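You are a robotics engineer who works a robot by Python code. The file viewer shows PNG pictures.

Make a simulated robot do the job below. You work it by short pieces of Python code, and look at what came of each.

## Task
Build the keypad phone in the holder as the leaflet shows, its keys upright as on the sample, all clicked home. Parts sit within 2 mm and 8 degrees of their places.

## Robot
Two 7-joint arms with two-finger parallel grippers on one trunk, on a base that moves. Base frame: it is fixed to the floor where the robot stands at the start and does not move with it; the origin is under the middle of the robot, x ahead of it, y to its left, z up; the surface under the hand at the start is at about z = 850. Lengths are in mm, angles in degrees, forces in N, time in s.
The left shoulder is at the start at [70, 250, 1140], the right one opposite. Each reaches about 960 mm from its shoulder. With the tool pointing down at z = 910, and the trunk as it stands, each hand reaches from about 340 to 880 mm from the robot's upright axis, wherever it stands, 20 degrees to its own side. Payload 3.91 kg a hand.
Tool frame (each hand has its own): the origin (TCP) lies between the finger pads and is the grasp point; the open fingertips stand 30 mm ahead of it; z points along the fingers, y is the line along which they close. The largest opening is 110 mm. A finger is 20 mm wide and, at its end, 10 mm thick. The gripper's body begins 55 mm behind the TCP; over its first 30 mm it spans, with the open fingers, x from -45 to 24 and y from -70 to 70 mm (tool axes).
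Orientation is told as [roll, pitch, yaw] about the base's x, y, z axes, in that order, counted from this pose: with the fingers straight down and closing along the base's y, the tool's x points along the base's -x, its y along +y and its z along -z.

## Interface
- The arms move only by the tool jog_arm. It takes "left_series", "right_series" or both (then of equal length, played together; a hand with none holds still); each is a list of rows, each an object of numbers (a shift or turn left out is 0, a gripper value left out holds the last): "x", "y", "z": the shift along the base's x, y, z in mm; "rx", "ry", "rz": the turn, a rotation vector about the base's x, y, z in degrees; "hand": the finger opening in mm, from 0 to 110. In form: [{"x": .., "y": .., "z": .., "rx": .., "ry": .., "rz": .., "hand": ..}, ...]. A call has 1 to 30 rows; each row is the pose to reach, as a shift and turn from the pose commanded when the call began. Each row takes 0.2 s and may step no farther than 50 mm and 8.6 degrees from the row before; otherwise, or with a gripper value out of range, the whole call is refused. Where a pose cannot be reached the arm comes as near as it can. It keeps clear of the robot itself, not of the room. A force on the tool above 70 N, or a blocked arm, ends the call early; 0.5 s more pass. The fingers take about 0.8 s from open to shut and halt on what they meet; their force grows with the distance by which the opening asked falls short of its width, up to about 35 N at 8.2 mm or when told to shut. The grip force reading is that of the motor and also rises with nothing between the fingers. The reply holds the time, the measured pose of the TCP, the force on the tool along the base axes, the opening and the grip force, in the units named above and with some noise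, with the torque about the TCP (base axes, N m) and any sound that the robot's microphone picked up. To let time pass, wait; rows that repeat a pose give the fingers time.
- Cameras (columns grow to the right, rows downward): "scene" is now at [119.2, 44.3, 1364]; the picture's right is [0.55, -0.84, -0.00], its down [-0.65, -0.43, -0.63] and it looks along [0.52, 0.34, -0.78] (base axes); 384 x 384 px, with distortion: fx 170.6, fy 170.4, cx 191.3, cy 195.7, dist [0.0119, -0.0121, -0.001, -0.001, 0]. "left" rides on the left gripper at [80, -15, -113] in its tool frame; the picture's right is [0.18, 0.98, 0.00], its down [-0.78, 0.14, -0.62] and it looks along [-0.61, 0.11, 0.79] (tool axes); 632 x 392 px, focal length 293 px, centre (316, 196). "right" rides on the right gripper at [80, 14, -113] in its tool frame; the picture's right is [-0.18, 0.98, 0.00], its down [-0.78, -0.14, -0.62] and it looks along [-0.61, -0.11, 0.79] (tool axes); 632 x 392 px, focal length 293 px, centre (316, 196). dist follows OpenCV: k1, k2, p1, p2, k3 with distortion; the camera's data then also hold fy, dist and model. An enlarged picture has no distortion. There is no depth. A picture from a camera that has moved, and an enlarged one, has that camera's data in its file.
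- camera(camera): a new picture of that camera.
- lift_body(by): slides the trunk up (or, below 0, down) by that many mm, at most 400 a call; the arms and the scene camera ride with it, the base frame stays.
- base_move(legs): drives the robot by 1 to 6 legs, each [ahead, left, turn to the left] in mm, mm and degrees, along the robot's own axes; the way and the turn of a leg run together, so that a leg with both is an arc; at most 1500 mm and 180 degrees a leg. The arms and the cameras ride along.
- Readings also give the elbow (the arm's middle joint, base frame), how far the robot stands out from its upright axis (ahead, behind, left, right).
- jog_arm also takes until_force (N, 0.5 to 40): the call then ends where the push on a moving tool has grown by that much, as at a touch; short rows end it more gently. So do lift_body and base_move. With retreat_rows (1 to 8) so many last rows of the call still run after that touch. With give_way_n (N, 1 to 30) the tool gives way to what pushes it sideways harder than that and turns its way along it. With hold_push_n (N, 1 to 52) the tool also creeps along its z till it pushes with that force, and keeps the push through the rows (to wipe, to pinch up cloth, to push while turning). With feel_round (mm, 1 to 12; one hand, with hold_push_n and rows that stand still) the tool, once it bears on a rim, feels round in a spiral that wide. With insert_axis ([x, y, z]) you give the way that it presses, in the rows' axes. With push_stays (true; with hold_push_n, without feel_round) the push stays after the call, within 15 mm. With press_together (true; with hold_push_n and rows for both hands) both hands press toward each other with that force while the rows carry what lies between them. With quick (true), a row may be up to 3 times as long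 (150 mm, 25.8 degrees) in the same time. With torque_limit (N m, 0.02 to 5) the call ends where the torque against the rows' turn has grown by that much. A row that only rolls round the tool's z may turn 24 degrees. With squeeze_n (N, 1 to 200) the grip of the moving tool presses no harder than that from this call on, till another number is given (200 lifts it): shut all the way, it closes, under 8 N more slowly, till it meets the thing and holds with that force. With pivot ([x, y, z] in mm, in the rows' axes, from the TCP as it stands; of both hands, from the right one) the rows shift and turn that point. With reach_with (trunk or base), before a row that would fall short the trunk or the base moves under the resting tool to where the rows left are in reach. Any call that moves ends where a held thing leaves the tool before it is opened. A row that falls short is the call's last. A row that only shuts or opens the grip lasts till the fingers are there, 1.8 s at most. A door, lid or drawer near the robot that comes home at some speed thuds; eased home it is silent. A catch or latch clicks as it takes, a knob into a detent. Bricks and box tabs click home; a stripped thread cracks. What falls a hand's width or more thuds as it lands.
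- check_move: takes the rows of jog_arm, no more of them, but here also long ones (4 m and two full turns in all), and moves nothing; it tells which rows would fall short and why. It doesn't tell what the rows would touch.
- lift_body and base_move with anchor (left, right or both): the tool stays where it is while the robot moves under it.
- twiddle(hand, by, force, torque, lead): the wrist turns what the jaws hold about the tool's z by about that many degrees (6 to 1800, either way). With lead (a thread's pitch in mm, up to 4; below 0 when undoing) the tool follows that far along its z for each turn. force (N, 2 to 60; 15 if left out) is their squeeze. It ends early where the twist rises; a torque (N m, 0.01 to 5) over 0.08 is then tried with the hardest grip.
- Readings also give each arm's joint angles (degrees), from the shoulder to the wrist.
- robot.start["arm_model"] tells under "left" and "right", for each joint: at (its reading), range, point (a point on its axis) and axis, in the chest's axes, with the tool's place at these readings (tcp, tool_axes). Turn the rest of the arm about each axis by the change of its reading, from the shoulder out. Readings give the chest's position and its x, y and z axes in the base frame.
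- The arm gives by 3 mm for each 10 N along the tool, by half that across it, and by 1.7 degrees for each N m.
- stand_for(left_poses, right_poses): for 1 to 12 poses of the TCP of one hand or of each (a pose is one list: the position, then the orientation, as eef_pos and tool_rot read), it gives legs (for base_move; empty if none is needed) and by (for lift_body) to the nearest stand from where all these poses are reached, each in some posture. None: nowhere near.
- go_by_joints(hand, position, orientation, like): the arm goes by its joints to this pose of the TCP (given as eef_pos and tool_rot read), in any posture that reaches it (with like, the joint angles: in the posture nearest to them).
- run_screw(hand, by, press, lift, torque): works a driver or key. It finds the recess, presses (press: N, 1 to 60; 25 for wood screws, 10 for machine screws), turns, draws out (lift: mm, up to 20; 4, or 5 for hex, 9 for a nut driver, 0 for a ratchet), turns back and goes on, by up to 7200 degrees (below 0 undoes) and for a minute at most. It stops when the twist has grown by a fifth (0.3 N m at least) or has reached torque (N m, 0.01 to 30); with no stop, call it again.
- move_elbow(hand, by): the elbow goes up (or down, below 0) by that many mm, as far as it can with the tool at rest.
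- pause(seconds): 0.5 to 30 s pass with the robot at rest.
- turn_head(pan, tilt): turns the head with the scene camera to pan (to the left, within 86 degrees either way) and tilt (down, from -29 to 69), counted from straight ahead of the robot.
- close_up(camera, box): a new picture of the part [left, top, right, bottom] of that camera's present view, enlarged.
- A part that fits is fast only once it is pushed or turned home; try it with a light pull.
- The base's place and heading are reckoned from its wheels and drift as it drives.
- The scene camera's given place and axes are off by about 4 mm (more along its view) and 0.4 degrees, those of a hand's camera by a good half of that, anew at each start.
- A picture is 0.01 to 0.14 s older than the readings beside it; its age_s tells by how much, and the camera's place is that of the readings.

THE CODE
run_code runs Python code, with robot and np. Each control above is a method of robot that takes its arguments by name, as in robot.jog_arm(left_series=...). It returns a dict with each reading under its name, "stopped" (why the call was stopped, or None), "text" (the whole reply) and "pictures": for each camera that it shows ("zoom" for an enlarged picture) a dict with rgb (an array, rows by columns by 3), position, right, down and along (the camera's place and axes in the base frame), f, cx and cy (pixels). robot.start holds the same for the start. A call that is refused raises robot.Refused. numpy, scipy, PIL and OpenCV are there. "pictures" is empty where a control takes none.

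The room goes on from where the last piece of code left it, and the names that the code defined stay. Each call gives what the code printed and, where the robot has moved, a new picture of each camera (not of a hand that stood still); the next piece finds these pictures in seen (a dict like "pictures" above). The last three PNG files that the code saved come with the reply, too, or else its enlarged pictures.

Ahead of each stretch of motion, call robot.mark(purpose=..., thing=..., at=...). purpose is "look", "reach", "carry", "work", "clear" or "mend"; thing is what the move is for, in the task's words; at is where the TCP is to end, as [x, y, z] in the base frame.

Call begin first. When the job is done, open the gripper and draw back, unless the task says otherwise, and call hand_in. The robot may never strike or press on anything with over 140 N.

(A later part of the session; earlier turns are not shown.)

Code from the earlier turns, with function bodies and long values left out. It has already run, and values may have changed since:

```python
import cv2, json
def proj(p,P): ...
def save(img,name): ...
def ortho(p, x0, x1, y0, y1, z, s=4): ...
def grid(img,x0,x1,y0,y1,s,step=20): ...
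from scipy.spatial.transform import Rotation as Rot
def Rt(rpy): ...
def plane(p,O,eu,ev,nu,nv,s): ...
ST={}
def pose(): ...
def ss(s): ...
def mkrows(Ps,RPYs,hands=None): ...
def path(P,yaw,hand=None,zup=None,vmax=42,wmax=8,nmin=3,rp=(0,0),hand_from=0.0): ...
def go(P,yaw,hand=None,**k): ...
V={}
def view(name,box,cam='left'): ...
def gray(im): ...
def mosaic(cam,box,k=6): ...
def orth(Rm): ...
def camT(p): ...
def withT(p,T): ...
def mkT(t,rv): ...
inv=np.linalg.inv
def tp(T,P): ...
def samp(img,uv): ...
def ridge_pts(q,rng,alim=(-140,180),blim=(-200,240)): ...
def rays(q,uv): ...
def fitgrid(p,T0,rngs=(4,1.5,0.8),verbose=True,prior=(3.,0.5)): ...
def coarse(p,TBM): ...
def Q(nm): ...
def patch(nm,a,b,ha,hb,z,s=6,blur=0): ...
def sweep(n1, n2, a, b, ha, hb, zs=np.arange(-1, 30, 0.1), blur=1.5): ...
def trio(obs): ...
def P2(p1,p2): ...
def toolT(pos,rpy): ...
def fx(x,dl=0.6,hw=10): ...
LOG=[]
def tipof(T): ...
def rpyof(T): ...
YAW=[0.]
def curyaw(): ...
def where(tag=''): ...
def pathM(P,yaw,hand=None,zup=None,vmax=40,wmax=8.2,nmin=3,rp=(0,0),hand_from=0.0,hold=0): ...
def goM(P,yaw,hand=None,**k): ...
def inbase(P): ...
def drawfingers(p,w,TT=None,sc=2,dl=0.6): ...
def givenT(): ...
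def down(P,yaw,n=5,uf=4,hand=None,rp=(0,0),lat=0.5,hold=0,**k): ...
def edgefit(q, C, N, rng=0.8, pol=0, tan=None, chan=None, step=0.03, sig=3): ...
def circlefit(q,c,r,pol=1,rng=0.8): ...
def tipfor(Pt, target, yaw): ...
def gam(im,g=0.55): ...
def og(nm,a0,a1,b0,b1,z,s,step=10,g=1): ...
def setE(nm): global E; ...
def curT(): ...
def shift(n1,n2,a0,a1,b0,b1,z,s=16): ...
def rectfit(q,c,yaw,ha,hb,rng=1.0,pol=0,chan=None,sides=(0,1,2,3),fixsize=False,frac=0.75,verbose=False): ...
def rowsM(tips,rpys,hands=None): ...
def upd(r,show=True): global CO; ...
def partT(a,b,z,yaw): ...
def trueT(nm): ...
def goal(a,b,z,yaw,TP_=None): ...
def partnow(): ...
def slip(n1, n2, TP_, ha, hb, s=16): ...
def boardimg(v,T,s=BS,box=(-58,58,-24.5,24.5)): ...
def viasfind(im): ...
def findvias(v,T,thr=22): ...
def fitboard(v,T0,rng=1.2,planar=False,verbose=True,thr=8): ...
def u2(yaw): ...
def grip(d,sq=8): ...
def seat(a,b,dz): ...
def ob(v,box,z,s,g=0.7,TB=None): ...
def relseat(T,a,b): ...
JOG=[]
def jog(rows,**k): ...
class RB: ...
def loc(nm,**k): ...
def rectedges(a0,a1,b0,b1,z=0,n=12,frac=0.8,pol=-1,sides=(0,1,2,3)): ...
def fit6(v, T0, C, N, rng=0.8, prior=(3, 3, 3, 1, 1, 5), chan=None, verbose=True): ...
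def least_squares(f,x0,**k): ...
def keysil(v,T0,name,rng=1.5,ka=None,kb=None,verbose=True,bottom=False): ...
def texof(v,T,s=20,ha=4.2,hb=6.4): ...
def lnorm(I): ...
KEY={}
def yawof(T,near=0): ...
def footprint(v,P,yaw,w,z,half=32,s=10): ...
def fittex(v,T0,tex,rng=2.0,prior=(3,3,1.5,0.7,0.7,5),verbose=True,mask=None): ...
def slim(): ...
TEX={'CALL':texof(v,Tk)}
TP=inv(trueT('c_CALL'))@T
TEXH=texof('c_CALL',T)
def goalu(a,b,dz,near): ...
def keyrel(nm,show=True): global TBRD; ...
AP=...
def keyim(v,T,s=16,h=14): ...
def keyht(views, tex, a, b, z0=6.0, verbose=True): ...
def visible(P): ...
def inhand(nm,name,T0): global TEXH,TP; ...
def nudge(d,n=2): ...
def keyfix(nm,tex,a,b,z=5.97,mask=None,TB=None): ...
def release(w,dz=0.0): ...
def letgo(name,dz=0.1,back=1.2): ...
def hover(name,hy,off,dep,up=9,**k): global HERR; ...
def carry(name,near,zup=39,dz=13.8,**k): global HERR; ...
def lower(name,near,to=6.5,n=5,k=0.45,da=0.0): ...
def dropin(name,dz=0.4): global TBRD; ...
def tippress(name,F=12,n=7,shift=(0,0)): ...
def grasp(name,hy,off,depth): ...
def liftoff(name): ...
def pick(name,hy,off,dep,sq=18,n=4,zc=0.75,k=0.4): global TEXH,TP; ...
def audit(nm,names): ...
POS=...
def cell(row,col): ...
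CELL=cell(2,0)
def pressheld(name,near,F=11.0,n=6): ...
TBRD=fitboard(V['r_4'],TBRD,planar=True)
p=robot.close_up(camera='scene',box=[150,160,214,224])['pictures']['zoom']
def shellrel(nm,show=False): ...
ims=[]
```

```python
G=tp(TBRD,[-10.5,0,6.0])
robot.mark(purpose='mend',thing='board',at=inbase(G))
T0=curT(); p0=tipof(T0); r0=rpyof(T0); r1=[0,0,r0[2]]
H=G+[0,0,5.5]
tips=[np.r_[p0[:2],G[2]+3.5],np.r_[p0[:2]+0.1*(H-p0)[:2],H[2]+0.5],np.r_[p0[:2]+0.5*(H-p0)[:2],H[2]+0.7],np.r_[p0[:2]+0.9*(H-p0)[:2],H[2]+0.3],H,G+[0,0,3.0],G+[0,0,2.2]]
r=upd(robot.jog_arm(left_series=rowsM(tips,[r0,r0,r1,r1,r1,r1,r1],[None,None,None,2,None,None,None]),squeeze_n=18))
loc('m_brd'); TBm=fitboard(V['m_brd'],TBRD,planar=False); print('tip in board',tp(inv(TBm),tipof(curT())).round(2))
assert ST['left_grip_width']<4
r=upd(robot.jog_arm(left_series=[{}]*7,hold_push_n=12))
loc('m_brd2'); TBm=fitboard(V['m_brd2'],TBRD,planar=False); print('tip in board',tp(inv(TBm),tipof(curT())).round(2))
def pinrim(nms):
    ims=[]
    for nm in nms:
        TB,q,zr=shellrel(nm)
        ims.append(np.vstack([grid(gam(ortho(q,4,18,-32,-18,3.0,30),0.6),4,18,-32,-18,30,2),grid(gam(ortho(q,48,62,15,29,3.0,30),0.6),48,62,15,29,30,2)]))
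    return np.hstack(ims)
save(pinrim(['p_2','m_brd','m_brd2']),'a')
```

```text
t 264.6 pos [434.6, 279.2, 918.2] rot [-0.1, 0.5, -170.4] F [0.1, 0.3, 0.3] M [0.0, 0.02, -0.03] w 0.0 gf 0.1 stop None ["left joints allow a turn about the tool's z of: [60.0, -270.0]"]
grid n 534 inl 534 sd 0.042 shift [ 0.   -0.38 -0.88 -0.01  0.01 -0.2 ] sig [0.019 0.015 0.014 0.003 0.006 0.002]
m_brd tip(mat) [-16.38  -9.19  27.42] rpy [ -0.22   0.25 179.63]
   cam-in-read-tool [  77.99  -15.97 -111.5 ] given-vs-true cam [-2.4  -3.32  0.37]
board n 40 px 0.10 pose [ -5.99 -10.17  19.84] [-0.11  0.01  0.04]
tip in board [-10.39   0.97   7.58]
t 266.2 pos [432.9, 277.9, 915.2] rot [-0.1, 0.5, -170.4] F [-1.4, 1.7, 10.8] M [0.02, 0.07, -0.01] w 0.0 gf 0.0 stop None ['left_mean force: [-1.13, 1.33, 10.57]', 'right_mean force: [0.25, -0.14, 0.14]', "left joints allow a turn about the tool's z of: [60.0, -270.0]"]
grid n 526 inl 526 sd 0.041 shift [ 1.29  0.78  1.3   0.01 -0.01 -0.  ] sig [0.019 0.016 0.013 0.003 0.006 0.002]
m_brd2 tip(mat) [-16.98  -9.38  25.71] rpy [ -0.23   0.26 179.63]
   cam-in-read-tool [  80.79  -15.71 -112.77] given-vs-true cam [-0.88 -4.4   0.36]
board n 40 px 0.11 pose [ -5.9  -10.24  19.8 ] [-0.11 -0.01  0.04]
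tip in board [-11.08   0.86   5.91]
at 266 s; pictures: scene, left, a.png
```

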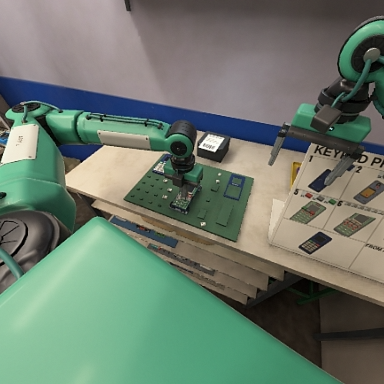

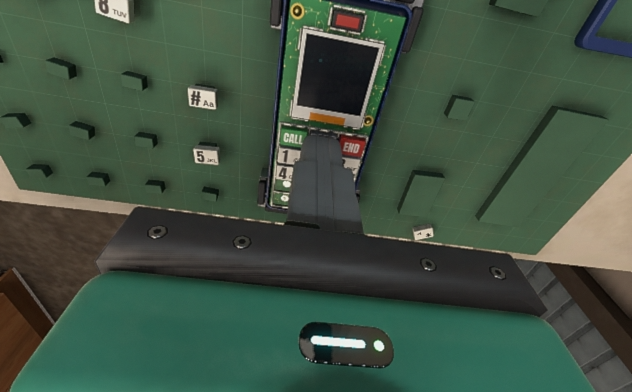

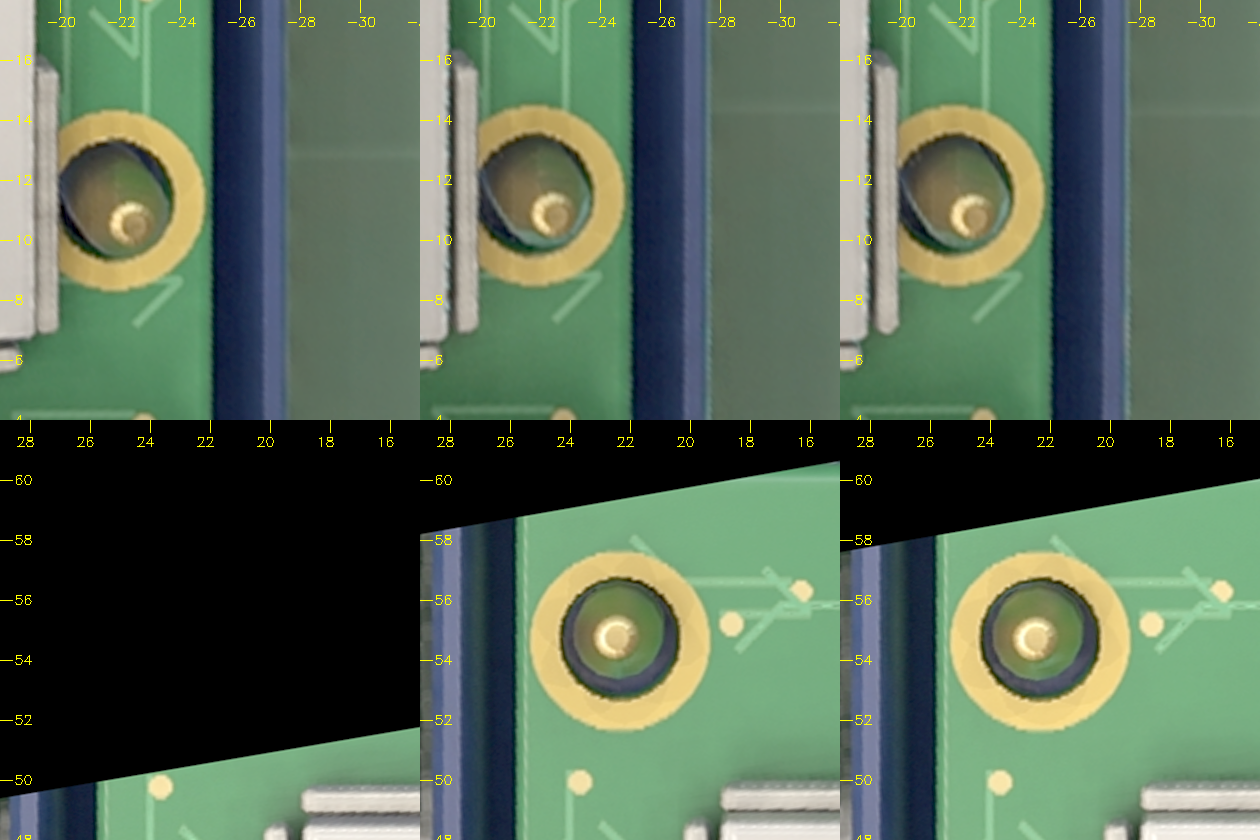

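```python
for j in JOG:
    if 'hold_push_n' in j['k'] or j['stopped']: print(j['t'],j['n'],j['k'],j['last'],j['read'],(j['stopped'] or '')[:40])
for nm in ['h_brdseat','i_brd','h_ear','h_earseat','p_ear']:
    try: print(nm,V[nm].get('t'),tipof(trueT(nm)).round(2),end=' '); 
    except Exception as ex: print(ex)
    try: fitboard(V[nm],TBRD,planar=False)
    except Exception as ex: print('no fit')
print([ (k,V[k].get('t')) for k in LOG[:60]])
```

```text
h_brdseat None [-4.91 -8.84 26.75] no fit
i_brd None [-3.92 -9.52 18.63] board n 210 px 0.04 pose [-4.72 -9.51 19.96] [-0.03  0.01 -0.18]
h_ear None [  -9.12 -105.94   11.94] board n 69 px 0.04 pose [-4.76 -9.44 19.93] [ 0.02  0.02 -0.09]
h_earseat None [50.78 -9.07 25.19] board n 170 px 0.04 pose [-4.82 -9.56 19.89] [ 0.01 -0.   -0.09]
p_ear None [49.22 -8.49 24.95] no fit
[('h_spk', None), ('g_spk', None), ('c_spk', None), ('h_spkseat', None), ('p_spk', None), ('i_spk', None), ('i_spk2', None), ('i_spk3', None), ('r_spk', None), ('pr_spk', None), ('pr_spk2', None), ('h_bat', None), ('g_bat', None), ('c_bat', None), ('h_batseat', None), ('i_bat', None), ('i_bat2', None), ('w1', None), ('r_bat', None), ('r_bat2', None), ('r_bat3', None), ('r_bat4', None), ('r_bat5', None), ('r_bat6', None), ('r_bat7', None), ('r_bat8', None), ('m1', None), ('m2', None), ('m3', None), ('m4', None), ('m5', None), ('h_brd', None), ('g_brd', None), ('c_brd', None), ('h_brdseat', None), ('i_brd', None), ('h_ear', None), ('g_ear', None), ('c_ear', None), ('h_earseat', None), ('p_ear', None), ('i_ear', 131.0), ('i_ear2', 132.0), ('h_dis', 135.0), ('g_dis', 136.2), ('c_dis', 137.2), ('h_disseat', 141.5), ('i_dis', 143.1), ('i_dis2', 144.1), ('r_dis', 145.0), ('h_CALL', 149.7), ('h_CALL2', 149.7), ('h_CALL3', 153.6), ('g_CALL', 155.0), ('c_CALL',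 156.1), ('h_CALLs', 162.1), ('i_CALL', 163.7), ('p_CALL', 164.7), ('p_CALL2', 165.9), ('h_END', 168.6)]
at 266 s; pictures: none, as the robot has not moved
```

```python
TBRD=fitboard(V['m_brd2'],TBRD,planar=True)
G=tp(TBRD,[-8,0,0]); G[2]=19.1
robot.mark(purpose='mend',thing='board',at=inbase(G))
T0=curT(); p0=tipof(T0); r0=rpyof(T0); r1=np.array([0,0,180.04])
tips=[p0+[0,0,1.5],p0+[0,0,5],p0+[0,0,7],np.r_[G[:2],p0[2]+7],np.r_[G[:2],p0[2]+6],np.r_[G[:2],p0[2]+4]]
r=upd(robot.jog_arm(left_series=rowsM(tips,[r0,r0,r0,r1,r1,r1],[None,None,None,61,61,61])))
assert ST['left_grip_width']>58 and 'pop' not in r['text']
YAW[0]=-179.96
loc('m_brd3'); TBRD=fitboard(V['m_brd3'],TBRD,planar=True); fitboard(V['m_brd3'],TBRD,planar=False)
audit('m_brd3',['CALL','MENU','END','1','2','3','4'])
G=tp(TBRD,[-8,0,0]); G[2]=19.1
down(G,-179.96,n=5,uf=3,lat=.3,hold=1)
loc('m_brd4'); TBm=fitboard(V['m_brd4'],TBRD,planar=False); print('tip in board',tp(inv(TBm),tipof(curT())).round(2))
save(gam(V['m_brd4']['rgb'][300:1400,800:2400],0.7),'a')
```

```text
board n 40 px 0.32 pose [ -5.87 -10.23  19.96] [-0.03  0.01  0.04]
t 267.7 pos [438.0, 278.8, 919.3] rot [0.1, 0.1, -170.0] F [-0.1, 0.6, -0.1] M [-0.01, 0.0, -0.03] w 60.5 gf 0.0 stop None ["left joints allow a turn about the tool's z of: [60.0, -270.0]"]
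grid n 478 inl 477 sd 0.046 shift [-1.01 -0.53 -0.04 -0.01 -0.04  0.13] sig [0.021 0.018 0.015 0.003 0.007 0.002]
m_brd3 tip(mat) [-12.87 -10.23  29.7 ] rpy [-2.0000e-02 -1.1000e-01 -1.7984e+02]
   cam-in-read-tool [  80.2   -15.85 -113.79] given-vs-true cam [-0.51 -3.72  1.46]
board n 80 px 0.25 pose [ -5.8  -10.15  19.96] [-0.03  0.01  0.03]
board n 80 px 0.08 pose [ -5.84 -10.16  19.84] [-0.04 -0.02  0.03]
 CALL m_brd3 da 0.04 db 0.02 yaw 0.49 cc 0.995
 MENU m_brd3 da -0.00 db 0.09 yaw 0.40 cc 0.997
  END m_brd3 da -0.00 db -0.03 yaw -0.13 cc 0.996
    1 m_brd3 da 0.00 db -0.02 yaw 0.05 cc 0.996
    2 m_brd3 da -0.00 db -0.04 yaw -0.30 cc 0.994
    3 m_brd3 da 0.00 db -0.06 yaw -0.26 cc 0.990
    4 m_brd3 da 0.05 db -0.03 yaw -0.17 cc 0.996
t 269.1 pos [436.1, 279.3, 908.7] rot [0.1, 0.1, -170.0] F [-0.6, -0.1, 0.8] M [0.01, -0.02, 0.01] w 60.5 gf 0.1 stop None ["left joints allow a turn about the tool's z of: [60.0, -270.0]"]
  est tip(mat) [-14.69  -9.39  19.11] rpy [-2.0000e-02 -1.1000e-01 -1.7984e+02]
grid n 425 inl 424 sd 0.040 shift [ 1.02  0.08  0.21 -0.03 -0.01  0.01] sig [0.018 0.017 0.013 0.003 0.006 0.002]
m_brd4 tip(mat) [-13.65  -9.39  19.31] rpy [ 0.0000e+00 -1.0000e-01 -1.7983e+02]
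   cam-in-read-tool [  80.07  -15.67 -113.39] given-vs-true cam [-1.61 -3.98  0.84]
board n 81 px 0.08 pose [ -5.84 -10.17  19.84] [-0.03 -0.02  0.03]
tip in board [-7.81  0.78 -0.53]
at 269 s; pictures: scene, left, a.png
```

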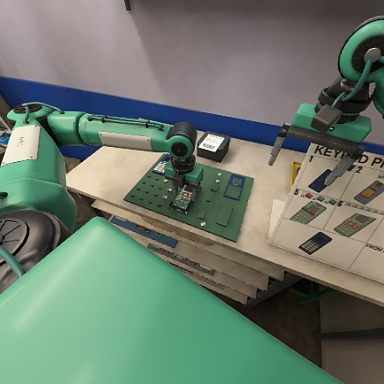

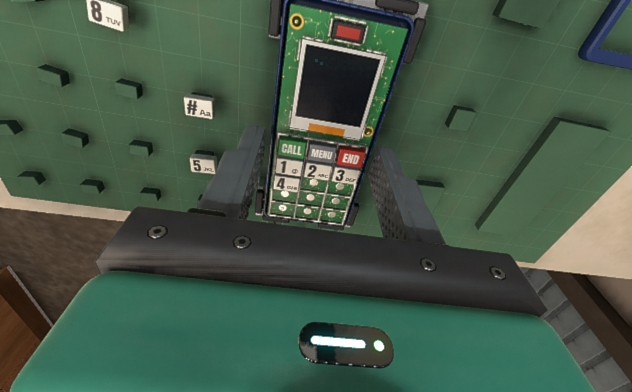

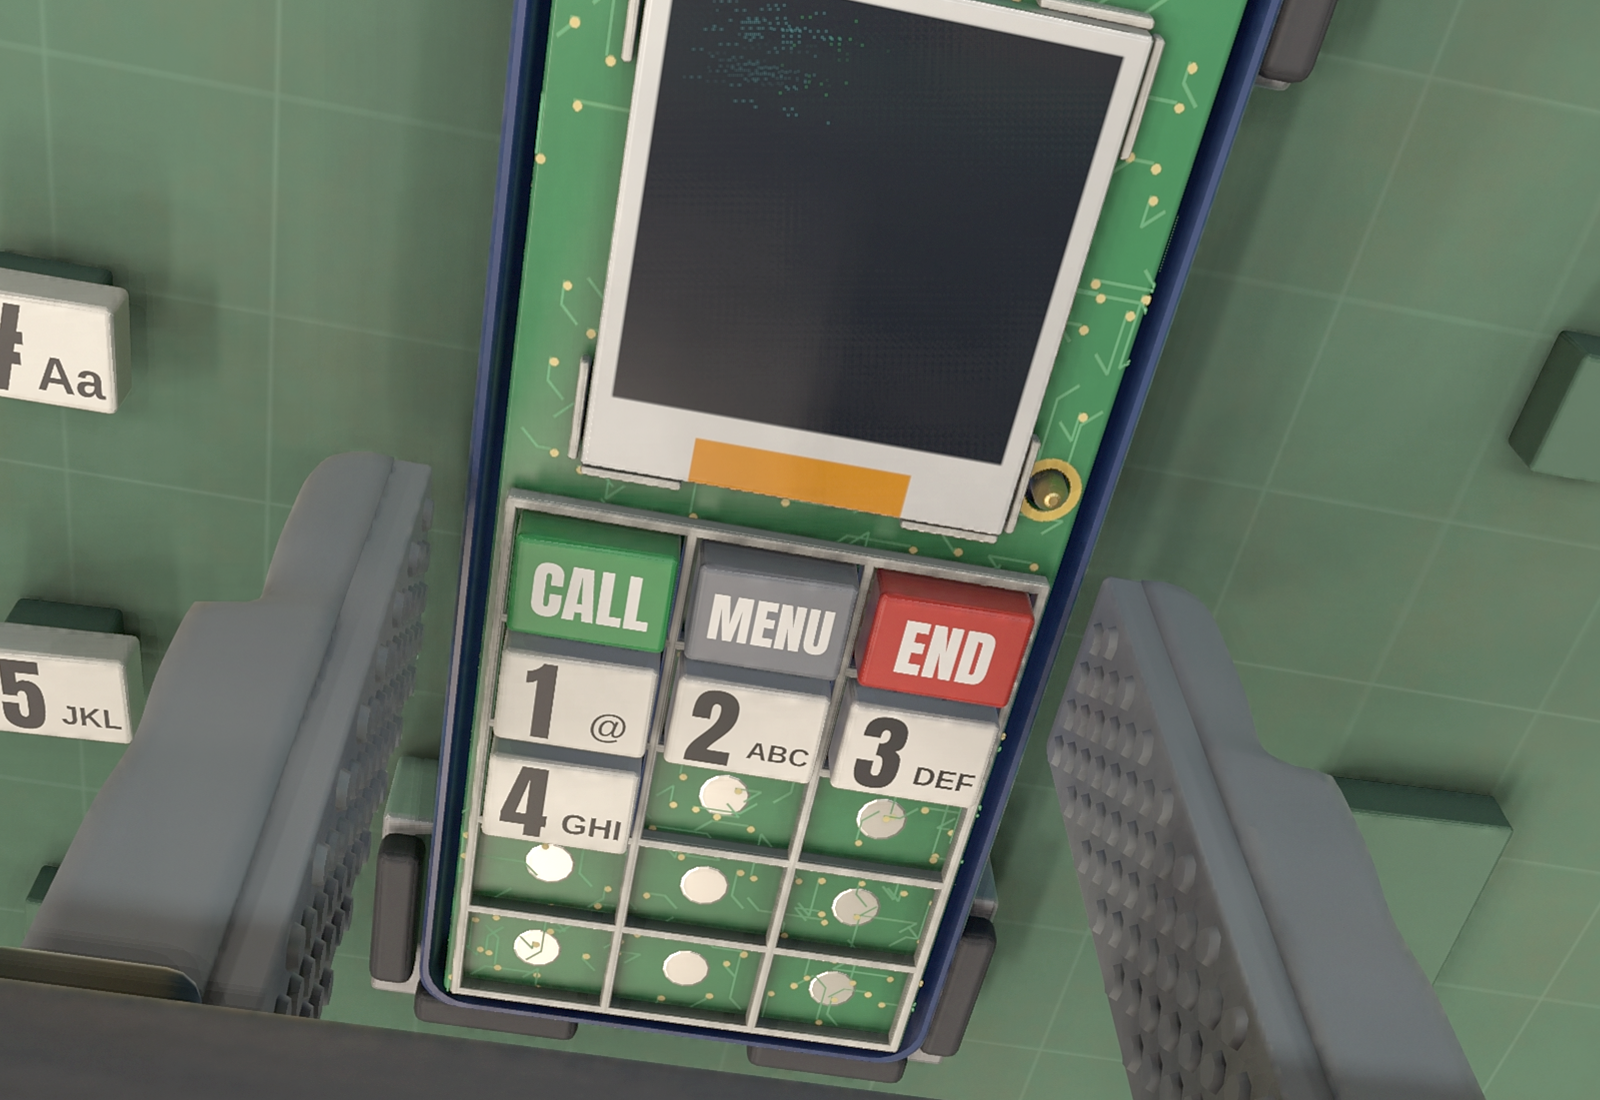

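```python
r=grip([0,-0.4,-0.15],14)
loc('m_brd5'); TBm=fitboard(V['m_brd5'],TBRD,planar=False); print('tip in board',tp(inv(TBm),tipof(curT())).round(2))
if 'snap' not in r['text'] and 49<ST['left_grip_width']<53:
    r=upd(robot.jog_arm(left_series=[{}]*5,hold_push_n=8.5))
    loc('m_brd6'); TBm=fitboard(V['m_brd6'],TBRD,planar=False); print('tip in board',tp(inv(TBm),tipof(curT())).round(2))
save(pinrim(['m_brd4',LOG[-1]]),'a')
```

```text
t 270.0 pos [437.0, 279.3, 908.7] rot [0.2, 0.0, -170.0] F [1.2, -0.4, -0.2] M [-0.03, 0.01, -0.04] w 51.1 gf 9.1 stop None ["left joints allow a turn about the tool's z of: [60.0, -270.0]", 'heard: snap']
grid n 425 inl 425 sd 0.042 shift [-0.88 -0.61 -0.6   0.01  0.04 -0.04] sig [0.02  0.018 0.014 0.004 0.007 0.002]
m_brd5 tip(mat) [-13.81 -10.12  18.76] rpy [ 9.0000e-02 -2.4000e-01 -1.7987e+02]
   cam-in-read-tool [  79.99  -16.16 -113.76] given-vs-true cam [-0.81 -2.89  1.82]
board n 81 px 0.08 pose [ -5.65 -10.05  19.92] [-0.04 -0.01  0.1 ]
tip in board [-8.15 -0.05 -1.15]
at 270 s; pictures: scene, left, a.png
```

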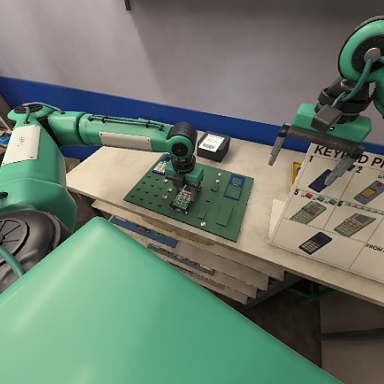

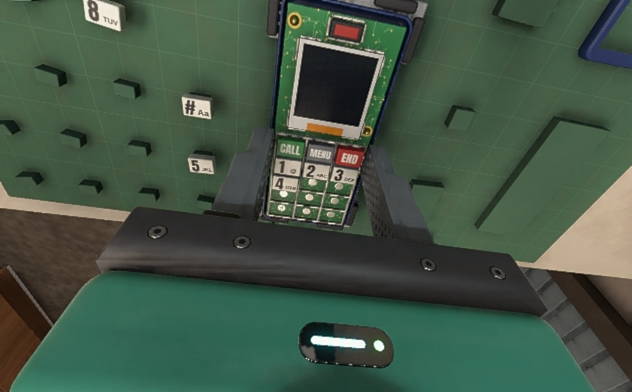

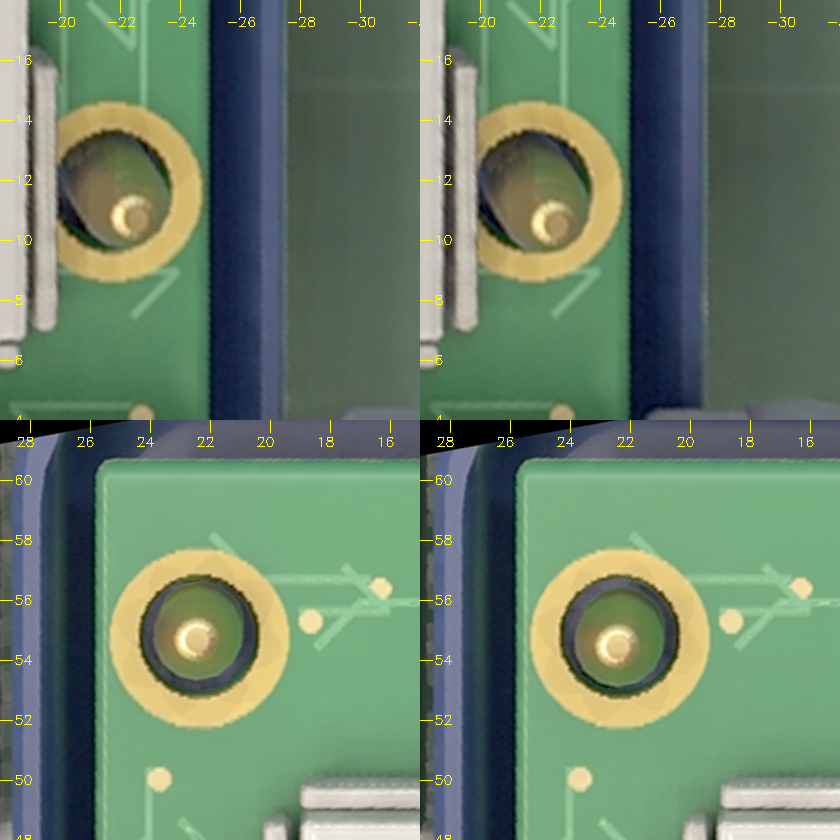

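```python
TBRD=fitboard(V['m_brd5'],TBRD,planar=True)
for n in ['6','7','9','0','*']: print(n,visible(AP[n][:3]))
```

```text
board n 80 px 0.16 pose [ -5.64 -10.05  19.96] [-0.03  0.01  0.1 ]
6 [('v0', [551.0, 672.0]), ('v1', [686.0, 1326.0])]
7 [('h_earseat', [2161.0, 803.0]), ('v0', [841.0, 467.0]), ('v1', [1132.0, 1195.0])]
9 [('h_ear', [2612.0, 1240.0]), ('v0', [451.0, 496.0]), ('v1', [607.0, 1155.0])]
0 [('h_earseat', [2972.0, 622.0])]
* [('h_brd', [2073.0, 210.0]), ('c_brd', [2220.0, 218.0]), ('h_ear', [736.0, 490.0]), ('s_4', [2327.0, 1268.0]), ('i_4', [2345.0, 1310.0]), ('r_4', [2337.0, 1301.0])]
at 270 s; pictures: none, as the robot has not moved
```

```python
KEY['6']=keysil('v0',partT(*AP['6']),'6',rng=3.0)
KEY['9']=keysil('h_ear',partT(*AP['9']),'9',rng=3.0); keysil('v0',KEY['9'],'9',rng=2)
hy=yawof(KEY['6'],-85)
a=footprint('v0',grasp('6',hy,5.3,2),hy,22,6,half=40)
hy9=yawof(KEY['9'],110)-180
b=footprint('v0',grasp('9',hy9,5.3,2),hy9,22,6,half=40)
save(np.hstack([a,b]),'a')
save(np.hstack([keyim('v0',KEY['6'],20),keyim('h_ear',KEY['9'],20)]),'b')
```

```text
key 6 [160.57 -85.07   6.  ] yaw -96.77 res 0.011 [(0, 303, 0.01), (1, 296, 0.01)]
key 9 [119.05 -90.68   6.  ] yaw 112.91 res 0.003 [(2, 407, 0.01), (3, 503, 0.0)]
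key 9 [118.83 -89.85   6.  ] yaw 112.82 res 0.009 [(1, 383, 0.01), (2, 287, 0.01)]
at 270 s; pictures: a.png, b.png
```

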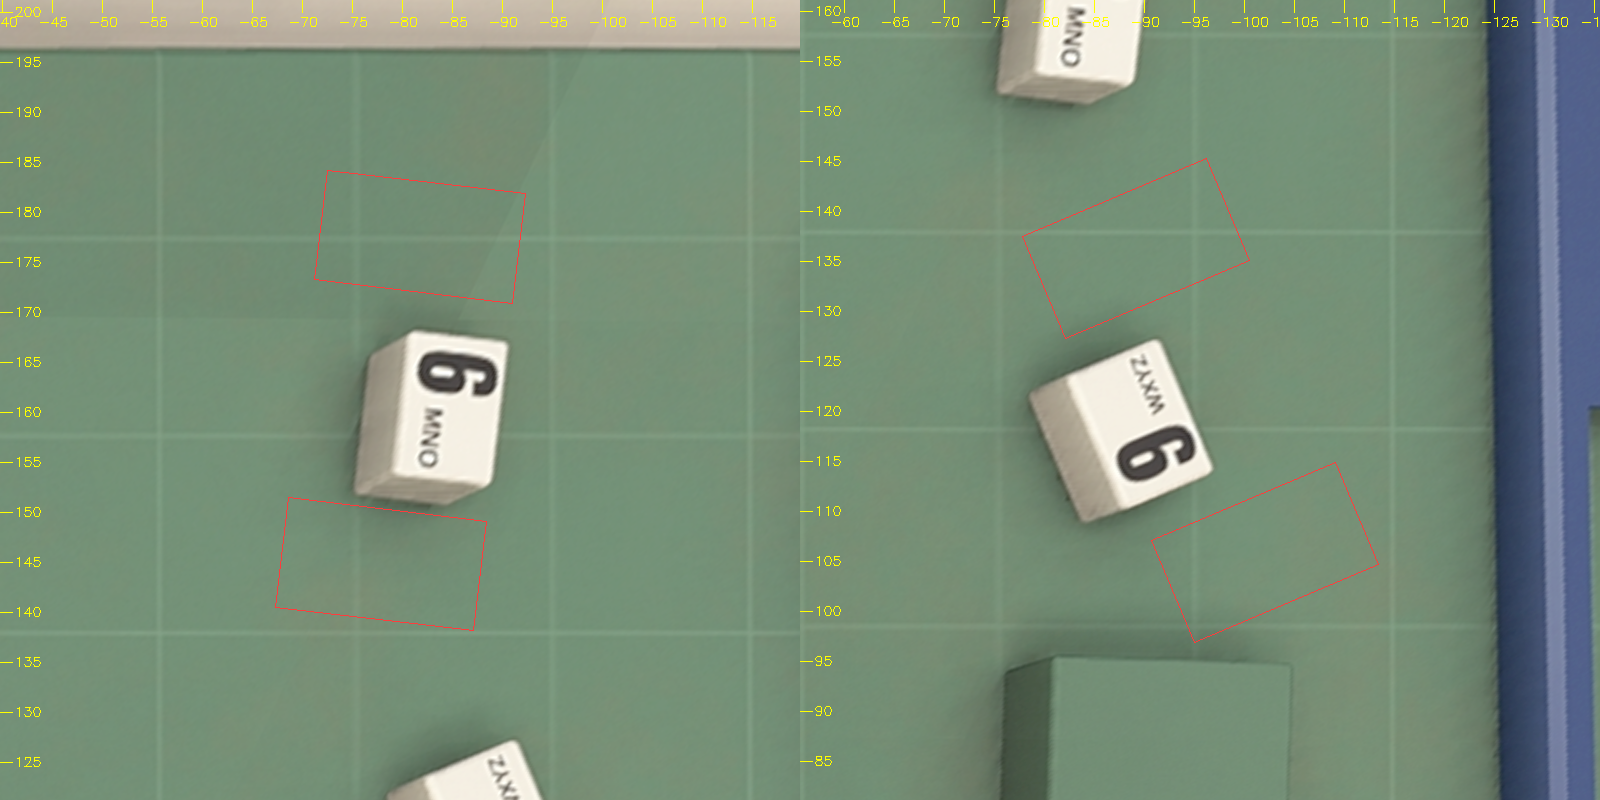

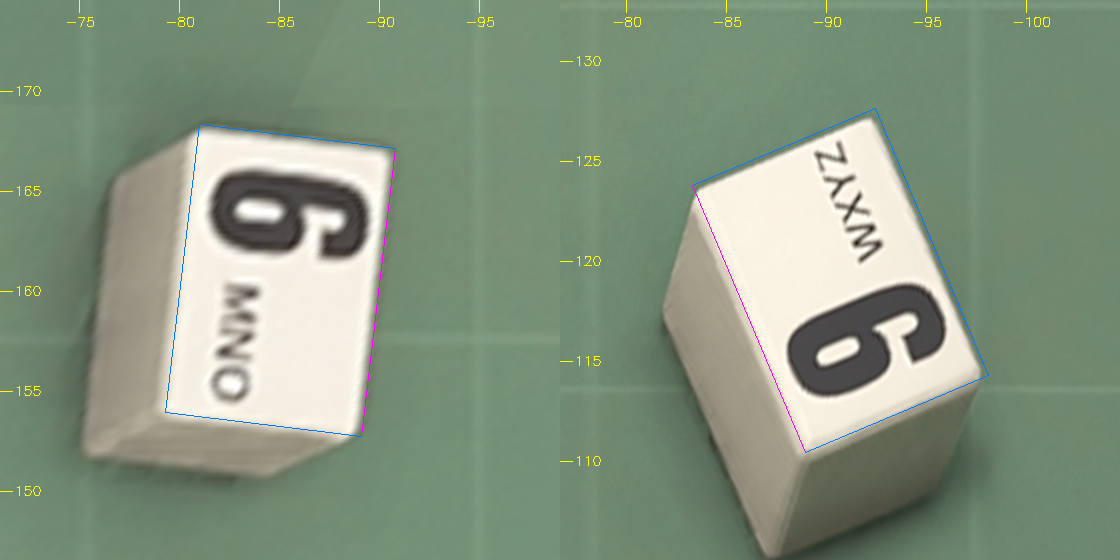

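```python
robot.mark(purpose='clear',thing='board',at=inbase(tipof(curT())+[0,0,12]))
T0=curT(); p0=tipof(T0); r0=rpyof(T0)
r=upd(robot.jog_arm(left_series=[{'hand':61}]))
loc('m_brd7'); TBm=fitboard(V['m_brd7'],TBRD,planar=False)
assert 'pop' not in r['text']
name='6'; hy=yawof(KEY[name],-90); OFF,DEP=5.0,1.9
hover(name,hy,OFF,DEP,zup=38,hand=22,hand_from=0.4,rng=2.0)
```

```text
t 270.8 pos [436.2, 278.9, 907.6] rot [0.2, 0.2, -170.1] F [-0.1, -0.7, -0.6] M [0.0, -0.03, -0.01] w 61.4 gf 0.1 stop None ['left_mean force: [0.84, -0.06, 0.33]', 'right_mean force: [0.01, 0.03, 0.03]', "left joints allow a turn about the tool's z of: [60.0, -270.0]"]
grid n 419 inl 418 sd 0.041 shift [-0.27  0.21  1.16  0.03 -0.    0.05] sig [0.018 0.017 0.013 0.003 0.006 0.002]
m_brd7 tip(mat) [-14.82 -10.17  18.82] rpy [ 6.0000e-02 -4.0000e-02 -1.7992e+02]
   cam-in-read-tool [  78.68  -15.38 -113.98] given-vs-true cam [-1.84 -3.88  0.87]
board n 81 px 0.09 pose [ -5.6  -10.13  19.95] [-0.03 -0.02  0.06]
t 275.6 pos [622.3, 238.8, 903.7] rot [0.1, 0.0, -87.0] F [0.1, -1.3, -0.2] M [0.01, 0.01, 0.0] w 22.2 gf 0.1 stop None ["left joints allow a turn about the tool's z of: [130.0, -200.0]"]
  est tip(mat) [161.65 -81.3   14.01] rpy [ -0.15   0.11 -96.82]
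grid n 300 inl 300 sd 0.045 shift [ 0.74  0.87 -1.   -0.25 -0.12 -0.02] sig [0.03  0.04  0.029 0.014 0.009 0.005]
h_6 tip(mat) [162.68 -81.06  13.38] rpy [ -0.    -0.12 -96.83]
   cam-in-read-tool [  81.35  -13.97 -111.62] given-vs-true cam [ 3.17 -3.53  0.06]
key 6 [160.6  -85.37   6.  ] yaw -96.97 res 0.012 [(0, 213, 0.01), (1, 239, 0.01)]
moved [ 0.03 -0.3   0.  ]
hover err [ 1.52 -0.95  0.28]
at 276 s; pictures: scene, left, a.png
```

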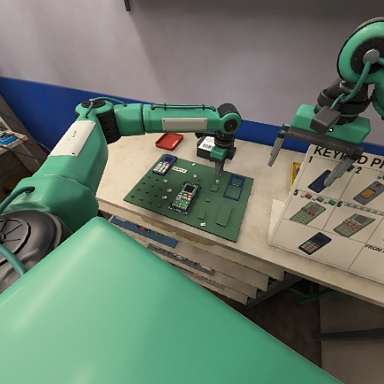

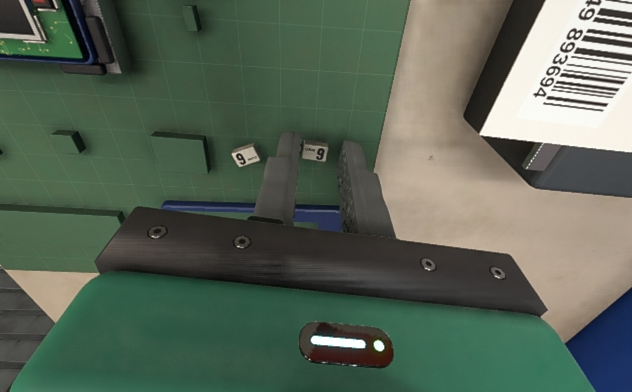

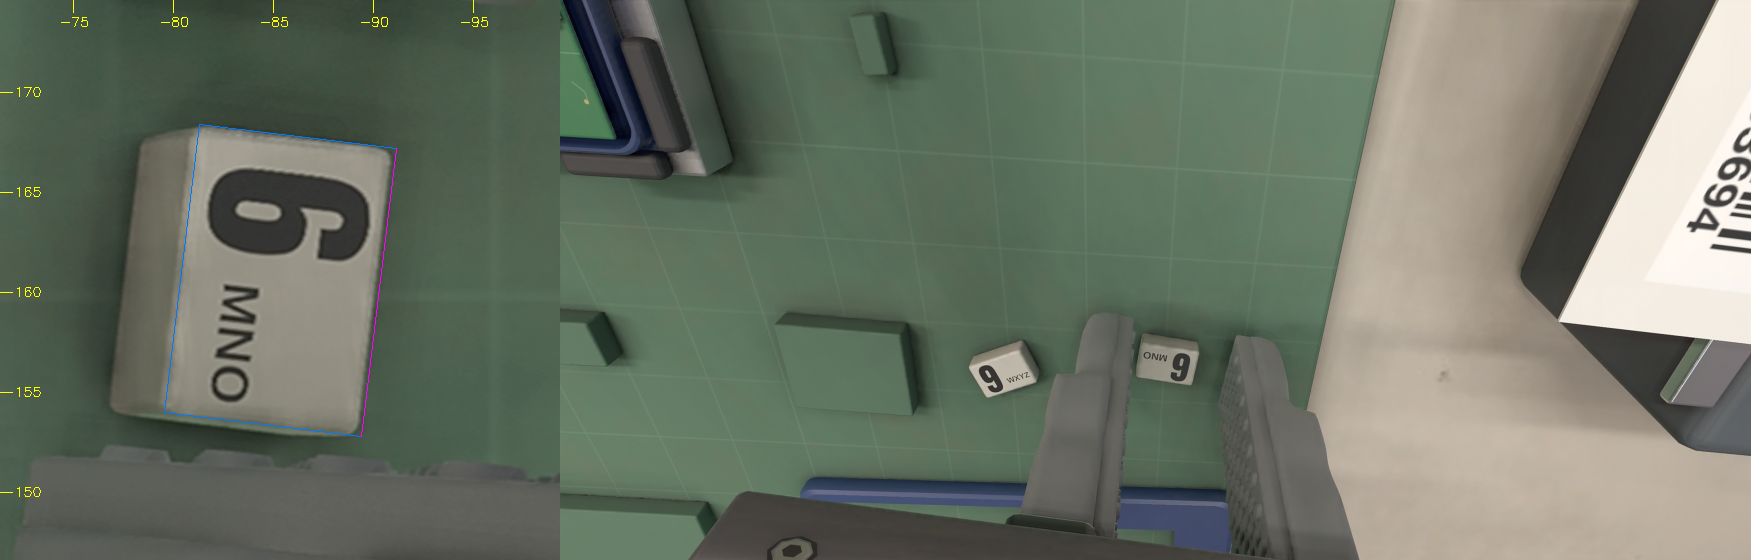

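```python
hy=yawof(KEY[name],-90)
pick(name,hy,OFF,DEP,k=0.35)
```

```text
t 276.8 pos [619.2, 239.5, 894.2] rot [0.2, 0.0, -87.0] F [0.3, 0.1, 0.9] M [0.01, 0.02, -0.01] w 22.2 gf 0.1 stop None ["left joints allow a turn about the tool's z of: [130.0, -210.0]"]
  est tip(mat) [159.78 -79.87   3.88] rpy [  0.1   -0.12 -96.83]
grid n 283 inl 283 sd 0.045 shift [ 1.83 -0.72  0.13  0.02  0.07 -0.02] sig [0.028 0.037 0.028 0.013 0.009 0.005]
g_6 tip(mat) [161.4  -80.54   3.97] rpy [ 3.000e-02 -1.100e-01 -9.685e+01]
   cam-in-read-tool [  81.32  -13.17 -112.35] given-vs-true cam [ 2.17 -2.91  0.66]
key 6 [160.59 -85.37   6.  ] yaw -96.93 res 0.012 [(0, 212, -0.0), (1, 200, 0.01)]
err [-0.21  0.13  0.13]
t 277.9 pos [619.2, 240.0, 894.0] rot [0.2, 0.0, -87.0] F [-0.5, -0.3, -0.8] M [-0.01, 0.03, -0.03] w 13.5 gf 16.7 stop None ['left_mean force: [0.13, 0.1, -0.04]', 'right_mean force: [0.05, 0.1, -0.08]', "left joints allow a turn about the tool's z of: [130.0, -200.0]"]
grid n 284 inl 284 sd 0.048 shift [-0.07 -0.   -0.05  0.   -0.09 -0.  ] sig [0.033 0.043 0.031 0.015 0.011 0.006]
c_6 tip(mat) [161.64 -80.04   3.73] rpy [  0.12  -0.1  -96.85]
   cam-in-read-tool [  81.33  -13.27 -112.35] given-vs-true cam [ 2.14 -2.89  0.71]
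tex cc 0.974 pose [161.01 -85.16   6.44] [ 1.700e-01  5.000e-02 -9.695e+01]
in hand x -5.17 y -0.01 depth 2.71
at 278 s; pictures: scene, left, a.png
```

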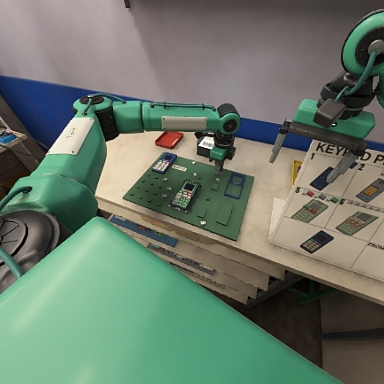

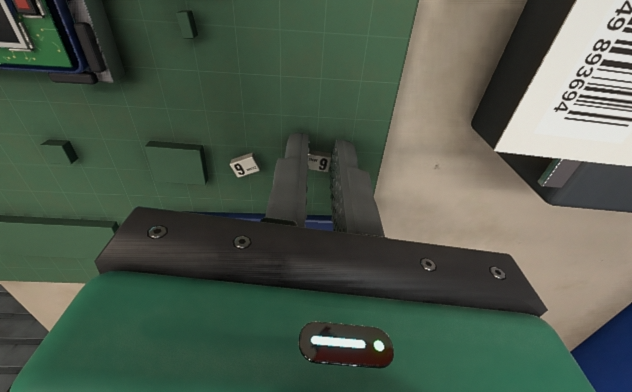

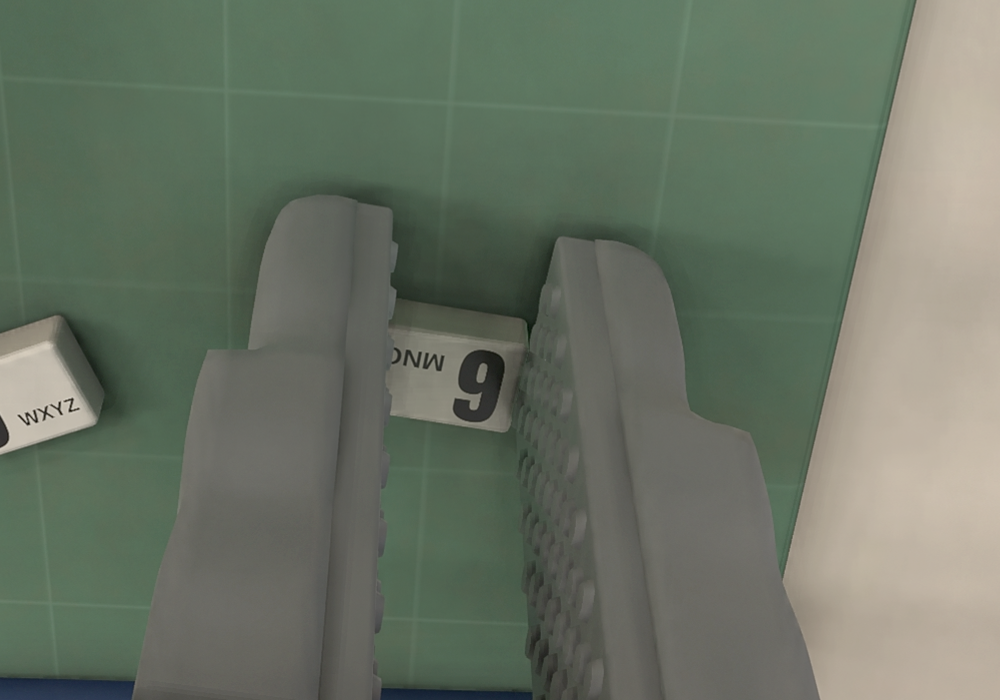

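```python
def texmask(tex,lo=-9,hi=9):
    m=(tex[0][0,:,1]>lo)&(tex[0][0,:,1]<hi); return tex[0][:,m],tex[1][:,m]
TEXF=dict(TEX)
def inhand(nm,name,T0):
    global TP,TEXH
    X=inv(trueT(nm))@T0; s=np.sign(X[1,1])   # +1: key's +b is tool +y
    lo,hi=(-4.8,5.8) if s>0 else (-5.8,4.8)
    T,cc=fittex(nm,T0,texmask(TEX[name],lo,hi),prior=(3,3,0.8,.5,.5,5))
    TP=inv(trueT(nm))@T; TEXH=texmask(texof(nm,T),lo,hi)
    print('in hand x %.2f y %.2f depth %.2f'%(TP[0,3],TP[1,3],30-TP[2,3])); return T
T=inhand('c_6','6',trueT('c_6')@TP)
_fitboard=fitboard
def fitkeys(nm,TB0,names=None,verbose=True):
    global PLACED
    q=Q(nm); g=cv2.GaussianBlur(q['rgb'].astype(np.float32).mean(2),(0,0),1.2); H,W=g.shape; obs=[]
    for n in (names or PLACED):
        Pp,I0=TEX[n]; Pp=Pp[::2,::2]; J0=lnorm(TEX[n][1])[::2,::2]; a,b=cell(*POS[n]); K=partT(a+SEAT[n][0],b+SEAT[n][1],5.97,SEAT[n][2])
        uv=proj(q,tp(TB0@K,TEX[n][0]))
        if uv.min()<25 or uv[...,0].max()>W-25 or uv[...,1].max()>H-25: continue
        f=lambda x:(lnorm(samp(g,proj(q,tp(TB0@K,TEX[n][0]+[x[0],x[1],0]))))[::2,::2]-J0).ravel().astype(float)
        x=np.array(min(((np.mean(np.minimum(f([da,db])**2,1)),da,db) for da in np.arange(-1.2,1.3,.4) for db in np.arange(-1.2,1.3,.4)))[1:])
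        for it in range(6):
            r=f(x); Jm=np.stack([(f(x+.02*e)-f(x-.02*e))/.04 for e in np.eye(2)],1); w=1/(1+(r/0.4)**2); x+=-np.linalg.solve((Jm.T*w)@Jm,(Jm.T*w)@r)
        cc=1-0.5*np.mean(f(x)**2)
        if cc>0.93: obs.append((n,a,b,x[0],x[1]))
    if not obs: return None
    A=np.array([[[1,0,-o[2]*np.pi/180],[0,1,o[1]*np.pi/180]] for o in obs]).reshape(-1,3); y=np.array([o[3:] for o in obs]).ravel()
    s=np.linalg.lstsq(np.vstack([A,[[0,0,0.15]]]),np.r_[y,0],rcond=None)[0]; T=TB0@mkT([s[0],s[1],0],[0,0,s[2]])
    if verbose: print('keys',[o[0] for o in obs],'pose',T[:3,3].round(2),'yaw %.2f'%yawof(T),'res',np.abs(A@s-y).max().round(2))
    return T
PLACED=['CALL','MENU','END','1','2','3','4']
SEAT={'CALL':(.04,.02,.49),'MENU':(0,.09,.4),'END':(0,-.03,-.13),'1':(0,-.02,.05),'2':(0,-.04,-.3),'3':(0,-.06,-.26),'4':(.05,-.03,-.17)}
fitkeys('m_brd7',TBRD); TBRD=fitboard(V['m_brd7'],TBRD,planar=True)
CELL=cell(2,2)
P,y,rp=goalu(*CELL,14.3,0)
robot.mark(purpose='carry',thing='6 key',at=inbase(goalu(*CELL,6,0)[0]))
goM(P,y,zup=40,hold=2,wmax=8.5,nmin=7)
loc('s_6'); HERR=tipof(curT())-P; print('hover err',HERR.round(2))
save(gam(V['s_6']['rgb'][300:1400,800:2400],0.7),'b')
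fitkeys('s_6',TBRD)
d,e,Tk=keyrel('s_6')
```

```text
tex cc 0.988 pose [161.01 -85.11   6.54] [  0.31   0.13 -96.92]
in hand x -5.11 y -0.02 depth 2.80
keys ['CALL', 'MENU', 'END', '1', '2', '3', '4'] pose [ -5.62 -10.13  19.96] yaw 0.06 res 0.02
board n 82 px 0.12 pose [ -5.6  -10.13  19.96] [-0.03  0.01  0.06]
t 282.3 pos [413.7, 258.1, 920.8] rot [0.1, 0.8, 9.8] F [0.3, 0.3, 0.3] M [0.01, 0.0, 0.0] w 13.5 gf 16.6 stop None ['left_mean force: [-0.29, 0.04, -0.15]', 'right_mean force: [0.01, 0.09, -0.19]', "left joints allow a turn about the tool's z of: [250.0, -90.0]"]
  est tip(mat) [-38.21 -26.93  30.79] rpy [ 0.01  0.9  -0.06]
grid n 569 inl 569 sd 0.043 shift [-0.6   1.01 -0.38 -0.11 -0.33 -0.06] sig [0.018 0.014 0.014 0.003 0.006 0.002]
s_6 tip(mat) [-37.94 -26.28  30.84] rpy [-0.09  0.56 -0.12]
   cam-in-read-tool [  78.03  -12.27 -113.64] given-vs-true cam [2.3  1.09 1.28]
hover err [ 0.83  0.25 -0.62]
keys ['4'] pose [ -5.55 -10.1   19.96] yaw 0.06 res 0.0
board n 46 px 0.05 pose [ -5.5  -10.12  19.96] [-0.03  0.01  0.03]
tex cc 0.980 pose [-32.74 -26.3   33.54] [ 0.05  0.31 -0.07]
   part vs seat: d [ 0.83  0.21 13.57] rot [ 0.08  0.3  -0.1 ]
   part vs seat: d [ 0.77  0.2  13.61] rot [ 0.14  0.78 -0.21]
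at 282 s; pictures: scene, left, b.png, a.png
```

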